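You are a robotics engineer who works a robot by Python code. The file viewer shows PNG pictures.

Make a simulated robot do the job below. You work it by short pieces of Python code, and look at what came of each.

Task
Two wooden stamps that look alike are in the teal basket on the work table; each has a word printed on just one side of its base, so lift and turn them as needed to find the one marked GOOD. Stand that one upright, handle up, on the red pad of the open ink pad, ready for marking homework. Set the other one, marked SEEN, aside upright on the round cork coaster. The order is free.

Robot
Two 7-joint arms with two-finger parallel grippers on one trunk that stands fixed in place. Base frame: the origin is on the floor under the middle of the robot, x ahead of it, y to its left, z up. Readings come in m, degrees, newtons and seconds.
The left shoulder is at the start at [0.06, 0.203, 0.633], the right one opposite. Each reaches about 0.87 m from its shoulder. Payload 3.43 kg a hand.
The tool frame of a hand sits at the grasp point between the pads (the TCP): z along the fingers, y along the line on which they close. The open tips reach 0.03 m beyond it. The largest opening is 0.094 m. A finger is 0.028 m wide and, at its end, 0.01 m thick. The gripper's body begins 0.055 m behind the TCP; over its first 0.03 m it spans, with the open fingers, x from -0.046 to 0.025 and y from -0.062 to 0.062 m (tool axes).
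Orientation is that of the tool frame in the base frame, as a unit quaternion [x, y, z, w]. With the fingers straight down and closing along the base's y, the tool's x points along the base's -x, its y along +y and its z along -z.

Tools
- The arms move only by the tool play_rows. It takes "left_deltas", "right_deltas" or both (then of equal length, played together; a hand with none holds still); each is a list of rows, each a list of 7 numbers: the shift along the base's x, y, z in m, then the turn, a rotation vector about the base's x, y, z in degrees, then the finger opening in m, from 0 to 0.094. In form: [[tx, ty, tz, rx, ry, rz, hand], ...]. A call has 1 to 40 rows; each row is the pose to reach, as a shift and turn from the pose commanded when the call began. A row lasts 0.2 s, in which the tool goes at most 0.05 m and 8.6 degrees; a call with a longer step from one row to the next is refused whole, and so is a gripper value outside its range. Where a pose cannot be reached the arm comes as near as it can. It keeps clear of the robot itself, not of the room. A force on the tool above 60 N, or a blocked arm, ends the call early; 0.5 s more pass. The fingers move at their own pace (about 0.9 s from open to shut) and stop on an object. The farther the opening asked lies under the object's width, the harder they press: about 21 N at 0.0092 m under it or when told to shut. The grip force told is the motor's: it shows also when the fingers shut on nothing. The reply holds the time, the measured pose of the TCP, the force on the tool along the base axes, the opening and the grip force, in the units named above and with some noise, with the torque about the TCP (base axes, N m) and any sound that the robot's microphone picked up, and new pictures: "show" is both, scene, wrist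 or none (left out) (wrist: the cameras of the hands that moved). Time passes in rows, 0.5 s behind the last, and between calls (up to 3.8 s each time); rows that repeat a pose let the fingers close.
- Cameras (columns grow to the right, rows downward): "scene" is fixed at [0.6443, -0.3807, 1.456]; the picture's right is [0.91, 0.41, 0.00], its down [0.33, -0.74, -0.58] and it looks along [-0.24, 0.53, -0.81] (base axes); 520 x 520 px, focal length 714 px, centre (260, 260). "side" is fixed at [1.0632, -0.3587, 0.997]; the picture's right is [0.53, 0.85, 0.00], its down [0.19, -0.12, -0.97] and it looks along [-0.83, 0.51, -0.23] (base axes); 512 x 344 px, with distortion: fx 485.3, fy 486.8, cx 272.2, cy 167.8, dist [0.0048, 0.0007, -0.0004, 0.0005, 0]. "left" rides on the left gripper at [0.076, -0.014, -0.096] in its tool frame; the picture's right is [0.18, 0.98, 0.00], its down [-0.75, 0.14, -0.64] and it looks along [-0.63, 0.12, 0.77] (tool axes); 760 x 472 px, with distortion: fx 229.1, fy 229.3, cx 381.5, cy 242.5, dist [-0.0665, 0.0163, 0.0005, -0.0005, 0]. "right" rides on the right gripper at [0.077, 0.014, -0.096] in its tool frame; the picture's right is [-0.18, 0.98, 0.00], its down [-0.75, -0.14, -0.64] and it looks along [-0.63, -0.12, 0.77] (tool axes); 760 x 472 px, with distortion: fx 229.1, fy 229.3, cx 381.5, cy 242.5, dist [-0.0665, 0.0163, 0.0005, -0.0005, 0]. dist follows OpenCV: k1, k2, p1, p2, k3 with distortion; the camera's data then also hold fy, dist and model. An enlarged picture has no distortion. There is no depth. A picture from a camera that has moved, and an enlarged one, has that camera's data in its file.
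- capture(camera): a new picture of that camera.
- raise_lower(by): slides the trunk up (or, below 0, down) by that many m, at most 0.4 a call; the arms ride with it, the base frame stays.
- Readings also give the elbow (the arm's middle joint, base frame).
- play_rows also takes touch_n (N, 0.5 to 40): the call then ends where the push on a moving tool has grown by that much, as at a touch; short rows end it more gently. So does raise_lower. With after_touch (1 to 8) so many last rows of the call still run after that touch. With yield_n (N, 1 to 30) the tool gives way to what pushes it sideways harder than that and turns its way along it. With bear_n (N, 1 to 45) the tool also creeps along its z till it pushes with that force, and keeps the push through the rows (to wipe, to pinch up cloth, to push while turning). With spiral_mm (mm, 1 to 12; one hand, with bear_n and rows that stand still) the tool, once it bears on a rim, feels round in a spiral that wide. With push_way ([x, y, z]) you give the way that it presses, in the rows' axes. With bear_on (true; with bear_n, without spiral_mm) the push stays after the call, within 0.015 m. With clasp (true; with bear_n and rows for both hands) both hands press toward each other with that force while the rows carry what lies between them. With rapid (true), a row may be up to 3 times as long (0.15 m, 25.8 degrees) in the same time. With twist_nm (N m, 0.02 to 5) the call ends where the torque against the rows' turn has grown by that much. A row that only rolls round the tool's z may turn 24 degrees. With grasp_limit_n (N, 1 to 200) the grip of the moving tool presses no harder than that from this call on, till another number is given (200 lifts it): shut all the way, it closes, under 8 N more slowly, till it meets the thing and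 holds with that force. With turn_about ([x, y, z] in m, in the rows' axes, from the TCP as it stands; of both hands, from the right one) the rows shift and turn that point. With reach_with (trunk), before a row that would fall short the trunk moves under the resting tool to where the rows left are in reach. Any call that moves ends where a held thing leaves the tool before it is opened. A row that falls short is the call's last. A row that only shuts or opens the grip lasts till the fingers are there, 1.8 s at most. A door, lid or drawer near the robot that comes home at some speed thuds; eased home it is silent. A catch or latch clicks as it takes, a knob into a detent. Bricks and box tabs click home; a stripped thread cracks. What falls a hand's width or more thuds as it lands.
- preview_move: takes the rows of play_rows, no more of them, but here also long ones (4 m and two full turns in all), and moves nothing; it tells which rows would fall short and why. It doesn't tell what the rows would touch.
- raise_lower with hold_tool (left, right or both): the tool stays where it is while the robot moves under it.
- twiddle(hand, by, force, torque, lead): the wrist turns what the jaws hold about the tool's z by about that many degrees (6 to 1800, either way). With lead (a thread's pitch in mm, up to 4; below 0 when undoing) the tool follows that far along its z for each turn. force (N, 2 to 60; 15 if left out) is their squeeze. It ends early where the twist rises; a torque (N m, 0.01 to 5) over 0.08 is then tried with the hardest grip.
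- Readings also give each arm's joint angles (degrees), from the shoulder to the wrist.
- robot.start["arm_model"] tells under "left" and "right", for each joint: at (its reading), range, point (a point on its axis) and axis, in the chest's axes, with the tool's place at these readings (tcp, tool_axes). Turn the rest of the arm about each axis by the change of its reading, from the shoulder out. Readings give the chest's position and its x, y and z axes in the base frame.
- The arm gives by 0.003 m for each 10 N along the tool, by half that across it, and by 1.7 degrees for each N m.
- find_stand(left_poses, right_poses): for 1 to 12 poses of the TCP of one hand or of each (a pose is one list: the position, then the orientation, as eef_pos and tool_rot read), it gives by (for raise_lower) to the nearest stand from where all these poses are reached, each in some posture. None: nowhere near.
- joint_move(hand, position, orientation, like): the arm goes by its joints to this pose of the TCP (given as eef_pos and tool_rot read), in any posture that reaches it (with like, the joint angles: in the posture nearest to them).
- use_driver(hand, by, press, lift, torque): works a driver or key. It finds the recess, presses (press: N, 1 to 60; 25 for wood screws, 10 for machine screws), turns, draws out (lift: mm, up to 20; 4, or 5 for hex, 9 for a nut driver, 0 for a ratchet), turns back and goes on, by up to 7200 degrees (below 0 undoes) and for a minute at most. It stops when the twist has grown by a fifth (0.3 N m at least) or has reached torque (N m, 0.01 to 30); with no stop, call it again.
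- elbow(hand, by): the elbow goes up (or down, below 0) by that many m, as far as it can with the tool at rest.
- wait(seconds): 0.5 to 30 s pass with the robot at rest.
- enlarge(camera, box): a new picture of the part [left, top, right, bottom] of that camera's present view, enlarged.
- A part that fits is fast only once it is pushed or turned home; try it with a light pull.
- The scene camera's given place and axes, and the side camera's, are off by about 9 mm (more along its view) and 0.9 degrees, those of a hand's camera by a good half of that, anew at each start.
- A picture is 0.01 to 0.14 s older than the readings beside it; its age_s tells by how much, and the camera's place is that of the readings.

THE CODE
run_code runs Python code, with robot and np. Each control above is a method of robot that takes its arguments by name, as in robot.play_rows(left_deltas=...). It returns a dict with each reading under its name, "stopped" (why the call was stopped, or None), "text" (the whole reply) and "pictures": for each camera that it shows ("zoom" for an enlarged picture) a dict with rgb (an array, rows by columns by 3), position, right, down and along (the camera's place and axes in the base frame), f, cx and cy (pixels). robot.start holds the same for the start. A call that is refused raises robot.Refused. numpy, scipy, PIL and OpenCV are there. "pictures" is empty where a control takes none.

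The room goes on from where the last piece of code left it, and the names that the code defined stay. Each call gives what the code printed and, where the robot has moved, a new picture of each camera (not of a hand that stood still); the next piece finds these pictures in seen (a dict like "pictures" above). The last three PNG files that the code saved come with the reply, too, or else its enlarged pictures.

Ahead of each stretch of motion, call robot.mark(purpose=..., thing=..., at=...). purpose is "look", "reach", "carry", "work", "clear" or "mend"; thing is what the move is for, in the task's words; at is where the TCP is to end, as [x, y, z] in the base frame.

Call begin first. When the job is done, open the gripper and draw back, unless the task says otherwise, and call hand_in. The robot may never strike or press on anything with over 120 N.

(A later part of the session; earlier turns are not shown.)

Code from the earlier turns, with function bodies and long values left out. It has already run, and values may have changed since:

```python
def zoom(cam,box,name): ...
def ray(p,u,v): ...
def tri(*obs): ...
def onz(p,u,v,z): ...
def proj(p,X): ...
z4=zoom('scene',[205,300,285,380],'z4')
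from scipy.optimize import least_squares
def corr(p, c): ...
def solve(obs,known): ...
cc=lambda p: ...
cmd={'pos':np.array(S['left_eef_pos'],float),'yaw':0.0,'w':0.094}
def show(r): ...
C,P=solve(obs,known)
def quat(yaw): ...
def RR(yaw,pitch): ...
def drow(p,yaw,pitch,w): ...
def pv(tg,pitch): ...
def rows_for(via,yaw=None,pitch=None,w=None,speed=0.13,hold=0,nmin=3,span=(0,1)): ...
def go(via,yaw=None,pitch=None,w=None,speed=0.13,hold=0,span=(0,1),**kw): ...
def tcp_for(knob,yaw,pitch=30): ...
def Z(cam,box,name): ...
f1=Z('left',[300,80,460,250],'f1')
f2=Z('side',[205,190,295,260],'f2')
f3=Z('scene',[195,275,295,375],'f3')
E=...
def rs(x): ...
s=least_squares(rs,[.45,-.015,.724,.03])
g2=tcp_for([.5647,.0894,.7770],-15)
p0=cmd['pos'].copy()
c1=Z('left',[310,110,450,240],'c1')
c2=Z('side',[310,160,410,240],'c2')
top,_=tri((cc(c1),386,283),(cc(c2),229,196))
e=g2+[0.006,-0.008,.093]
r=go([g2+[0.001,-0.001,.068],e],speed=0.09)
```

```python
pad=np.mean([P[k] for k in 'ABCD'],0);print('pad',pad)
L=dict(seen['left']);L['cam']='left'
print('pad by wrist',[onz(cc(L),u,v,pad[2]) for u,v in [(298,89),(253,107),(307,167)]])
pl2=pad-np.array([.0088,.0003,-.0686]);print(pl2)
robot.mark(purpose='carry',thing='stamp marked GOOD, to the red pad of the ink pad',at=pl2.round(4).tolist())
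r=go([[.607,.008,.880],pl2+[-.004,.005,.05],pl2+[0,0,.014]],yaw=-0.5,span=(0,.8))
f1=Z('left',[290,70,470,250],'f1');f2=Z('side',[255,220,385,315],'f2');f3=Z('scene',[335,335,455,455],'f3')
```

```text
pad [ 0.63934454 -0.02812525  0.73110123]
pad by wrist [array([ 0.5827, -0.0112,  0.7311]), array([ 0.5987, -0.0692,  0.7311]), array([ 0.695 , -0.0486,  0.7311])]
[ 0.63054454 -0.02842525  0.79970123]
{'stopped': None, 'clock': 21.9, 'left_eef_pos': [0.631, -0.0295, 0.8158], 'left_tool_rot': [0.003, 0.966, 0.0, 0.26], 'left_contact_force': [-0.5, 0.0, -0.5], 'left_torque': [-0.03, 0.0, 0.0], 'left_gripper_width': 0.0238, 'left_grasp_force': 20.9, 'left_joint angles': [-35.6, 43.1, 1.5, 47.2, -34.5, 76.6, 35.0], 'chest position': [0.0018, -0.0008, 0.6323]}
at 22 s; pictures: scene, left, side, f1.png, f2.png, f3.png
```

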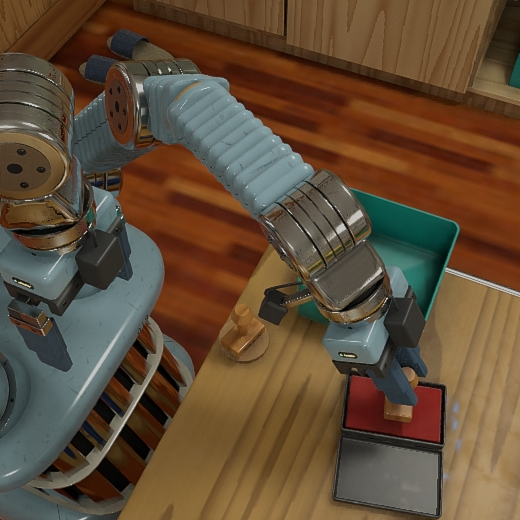

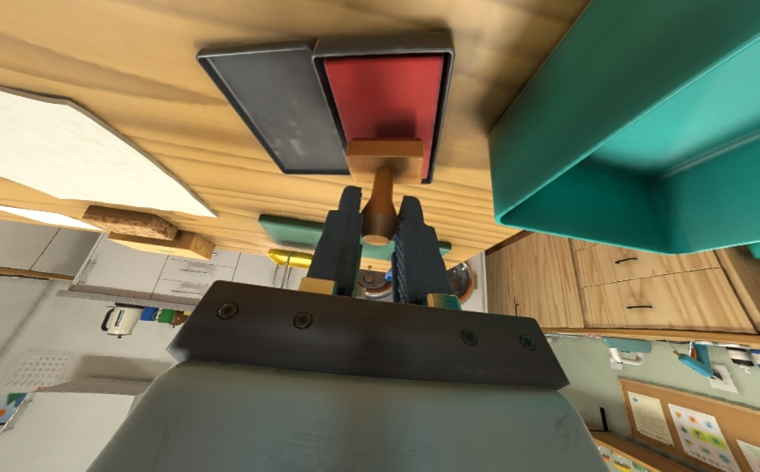

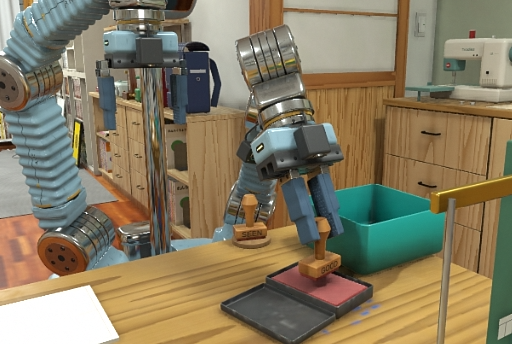

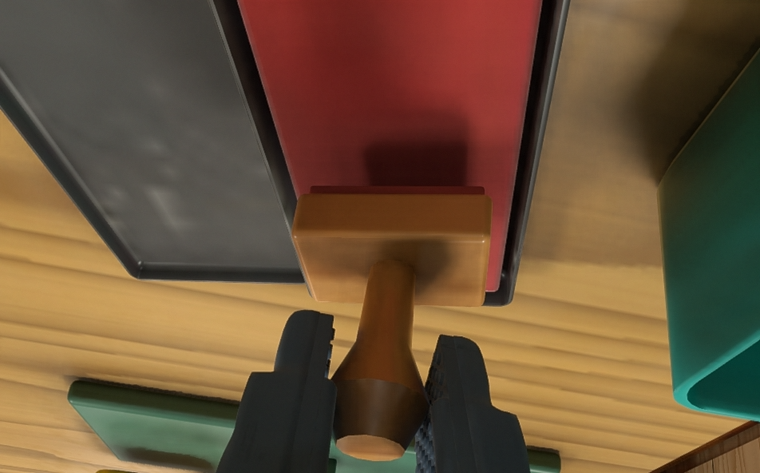

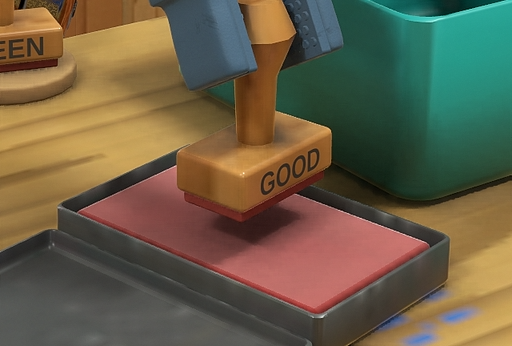

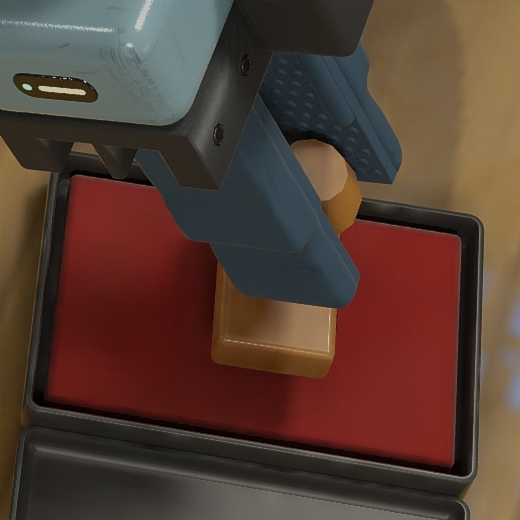

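```python
k1=tri((cc(f1),311,186),(cc(f2),184,200));print(k1);zb=k1[0][2]
ks=[k1[0],onz(cc(f2),241,221,zb),onz(cc(f2),324,177,zb),onz(cc(f1),483,187,zb)]
ctr=np.mean(ks,0);print(ks,ctr,'pad',pad)
nrm=np.array([-np.sin(np.radians(14.3)),np.cos(np.radians(14.3)),0])
ed=[onz(cc(f1),u,v,pad[2])@nrm for u,v in [(277,130),(521,150)]]
print('margins (wrist)',ks[0]@nrm-ed[0],ed[1]-ks[3]@nrm)
t=0.5*((pad-ctr)@nrm+(np.mean(ed)-(ks[0]+ks[3])@nrm/2));print('trim',t)
assert abs(t)<.005
d=nrm*t
r=go([pl2+d+[0,0,.006],pl2+d+[0,0,-.005]],speed=0.013,touch_n=3.5)
f1=Z('left',[290,70,470,250],'f1');f2=Z('side',[255,220,385,315],'f2');f3=Z('scene',[335,335,455,455],'f3')
```

```text
(array([ 0.636 , -0.0527,  0.7451]), [0.0004, 0.0004])
[array([ 0.636 , -0.0527,  0.7451]), array([ 0.6579, -0.0466,  0.7451]), array([ 0.646 , -0.0034,  0.7451]), array([ 0.6259, -0.0101,  0.7451])] [ 0.64145 -0.0282   0.7451 ] pad [ 0.63934454 -0.02812525  0.73110123]
margins (wrist) 0.009754766858143471 0.009256947282858224
trim 0.00017178800447559836
{'stopped': "stopped in row 7 (left hand): the force on the tool changed by as much as was asked; the commanded pose now lies on the row's line, as far along as the tool got", 'clock': 23.8, 'left_eef_pos': [0.6296, -0.028, 0.8029], 'left_tool_rot': [0.003, 0.966, 0.0, 0.26], 'left_contact_force': [-0.9, -0.2, -0.6], 'left_torque': [0.0, 0.0, 0.0], 'left_gripper_width': 0.0238, 'left_grasp_force': 21.2, 'left_joint angles': [-35.3, 41.8, 1.2, 51.6, -34.7, 73.7, 36.4], 'chest position': [0.0018, -0.0008, 0.6322]}
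at 24 s; pictures: scene, left, side, f1.png, f2.png, f3.png
```

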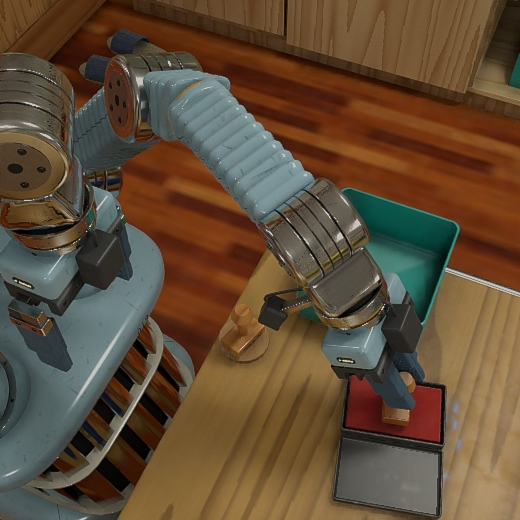

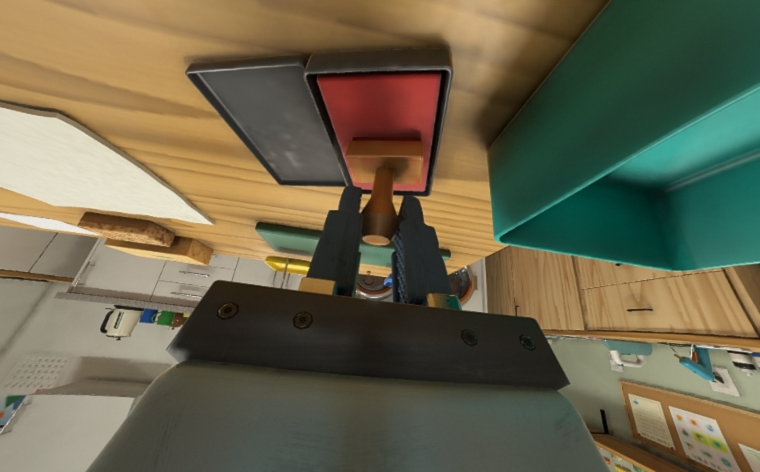

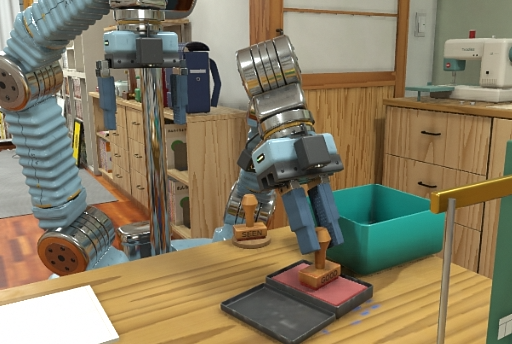

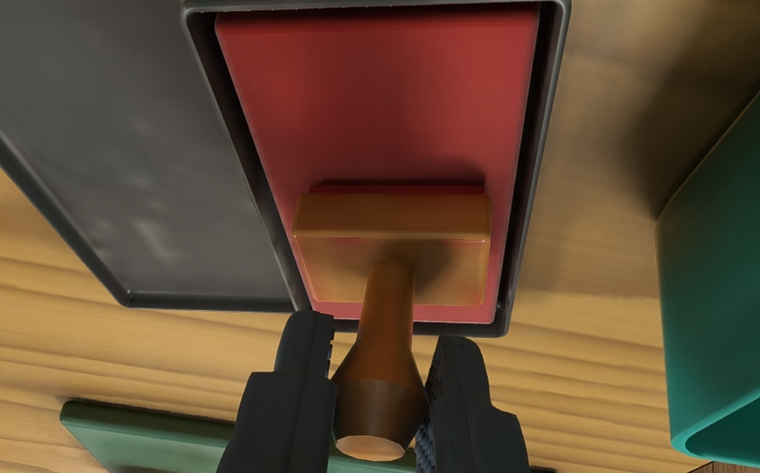

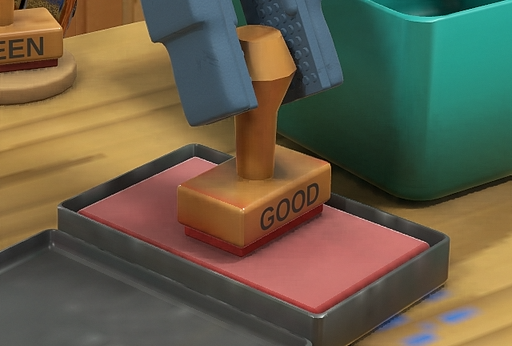

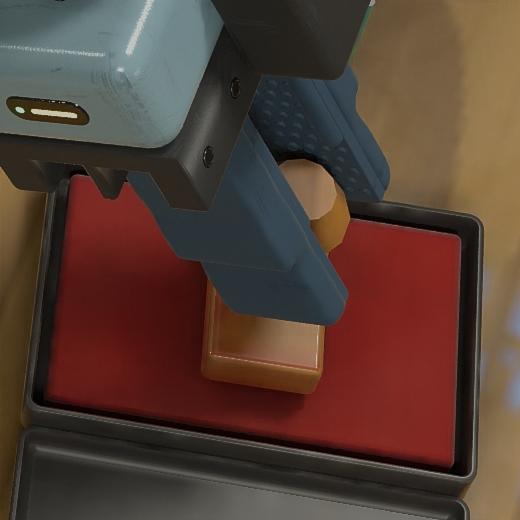

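```python
p0=cmd['pos'].copy();end=np.array([.545,.03,.905])
robot.mark(purpose='clear',thing='stamp marked GOOD on the red pad',at=end.tolist())
r=robot.play_rows(left_deltas=[[0,0,-.001,0,0,0,.014],[0,0,-.001,0,0,0,.048]]);cmd['pos']=p0+[0,0,-.001];cmd['w']=.048;show(r)
assert r['left_gripper_width']>.04
r=go([p0+[-.022,0,.04],end],w=.07,span=(.35,1))
h1=Z('side',[210,180,390,344],'h1');h2=Z('scene',[195,285,295,385],'h2');h3=Z('scene',[335,345,455,465],'h3')
```

```text
{'stopped': None, 'clock': 24.5, 'left_eef_pos': [0.631, -0.0287, 0.8019], 'left_tool_rot': [0.004, 0.966, 0.0, 0.259], 'left_contact_force': [-0.2, -0.1, 0.5], 'left_torque': [0.0, -0.04, -0.02], 'left_gripper_width': 0.0479, 'left_grasp_force': 0.0, 'left_joint angles': [-35.3, 41.9, 1.2, 51.6, -34.7, 73.7, 36.4], 'chest position': [0.0018, -0.0008, 0.6323]}
{'stopped': None, 'clock': 26.1, 'left_eef_pos': [0.5469, 0.0302, 0.9057], 'left_tool_rot': [0.004, 0.966, -0.003, 0.259], 'left_contact_force': [0.7, 0.1, -0.7], 'left_torque': [-0.02, 0.02, 0.0], 'left_gripper_width': 0.0701, 'left_grasp_force': 0.3, 'left_joint angles': [-38.7, 26.4, 1.4, 57.1, -33.7, 84.1, 33.8], 'chest position': [0.0017, -0.0006, 0.6323]}
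at 26 s; pictures: scene, left, side, h1.png, h2.png, h3.png
```

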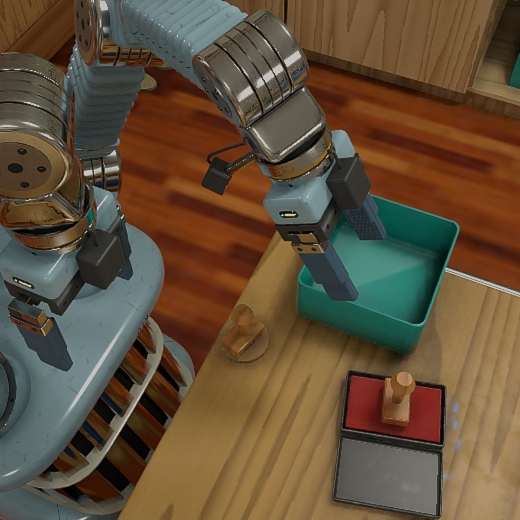

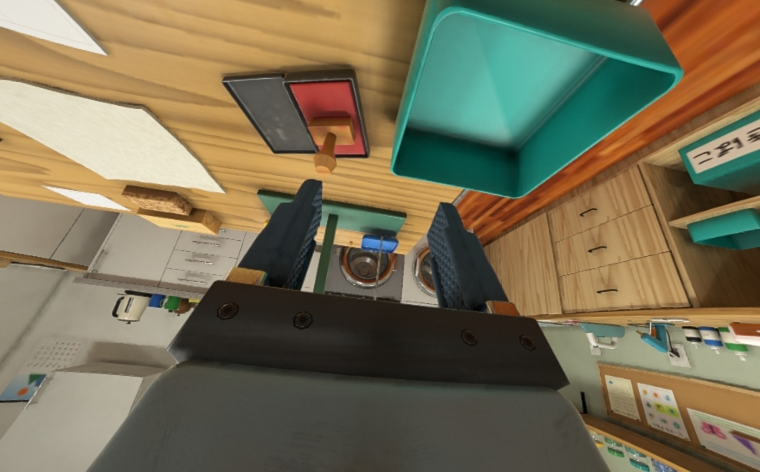

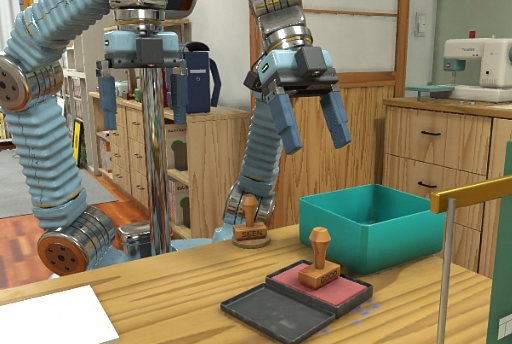

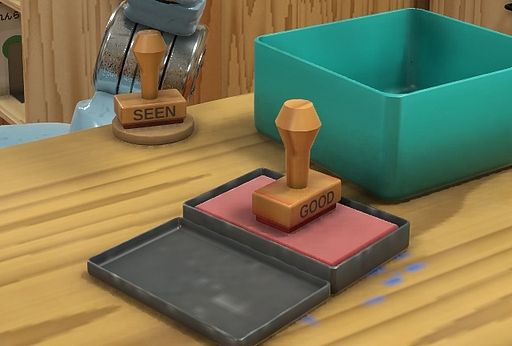

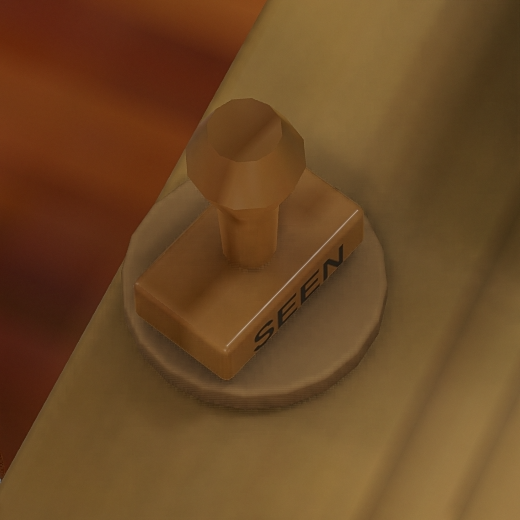

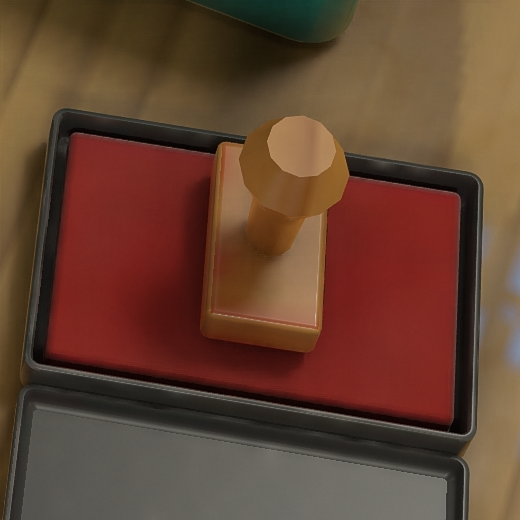

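Request:
hand_in()

```text
Handed in.
```

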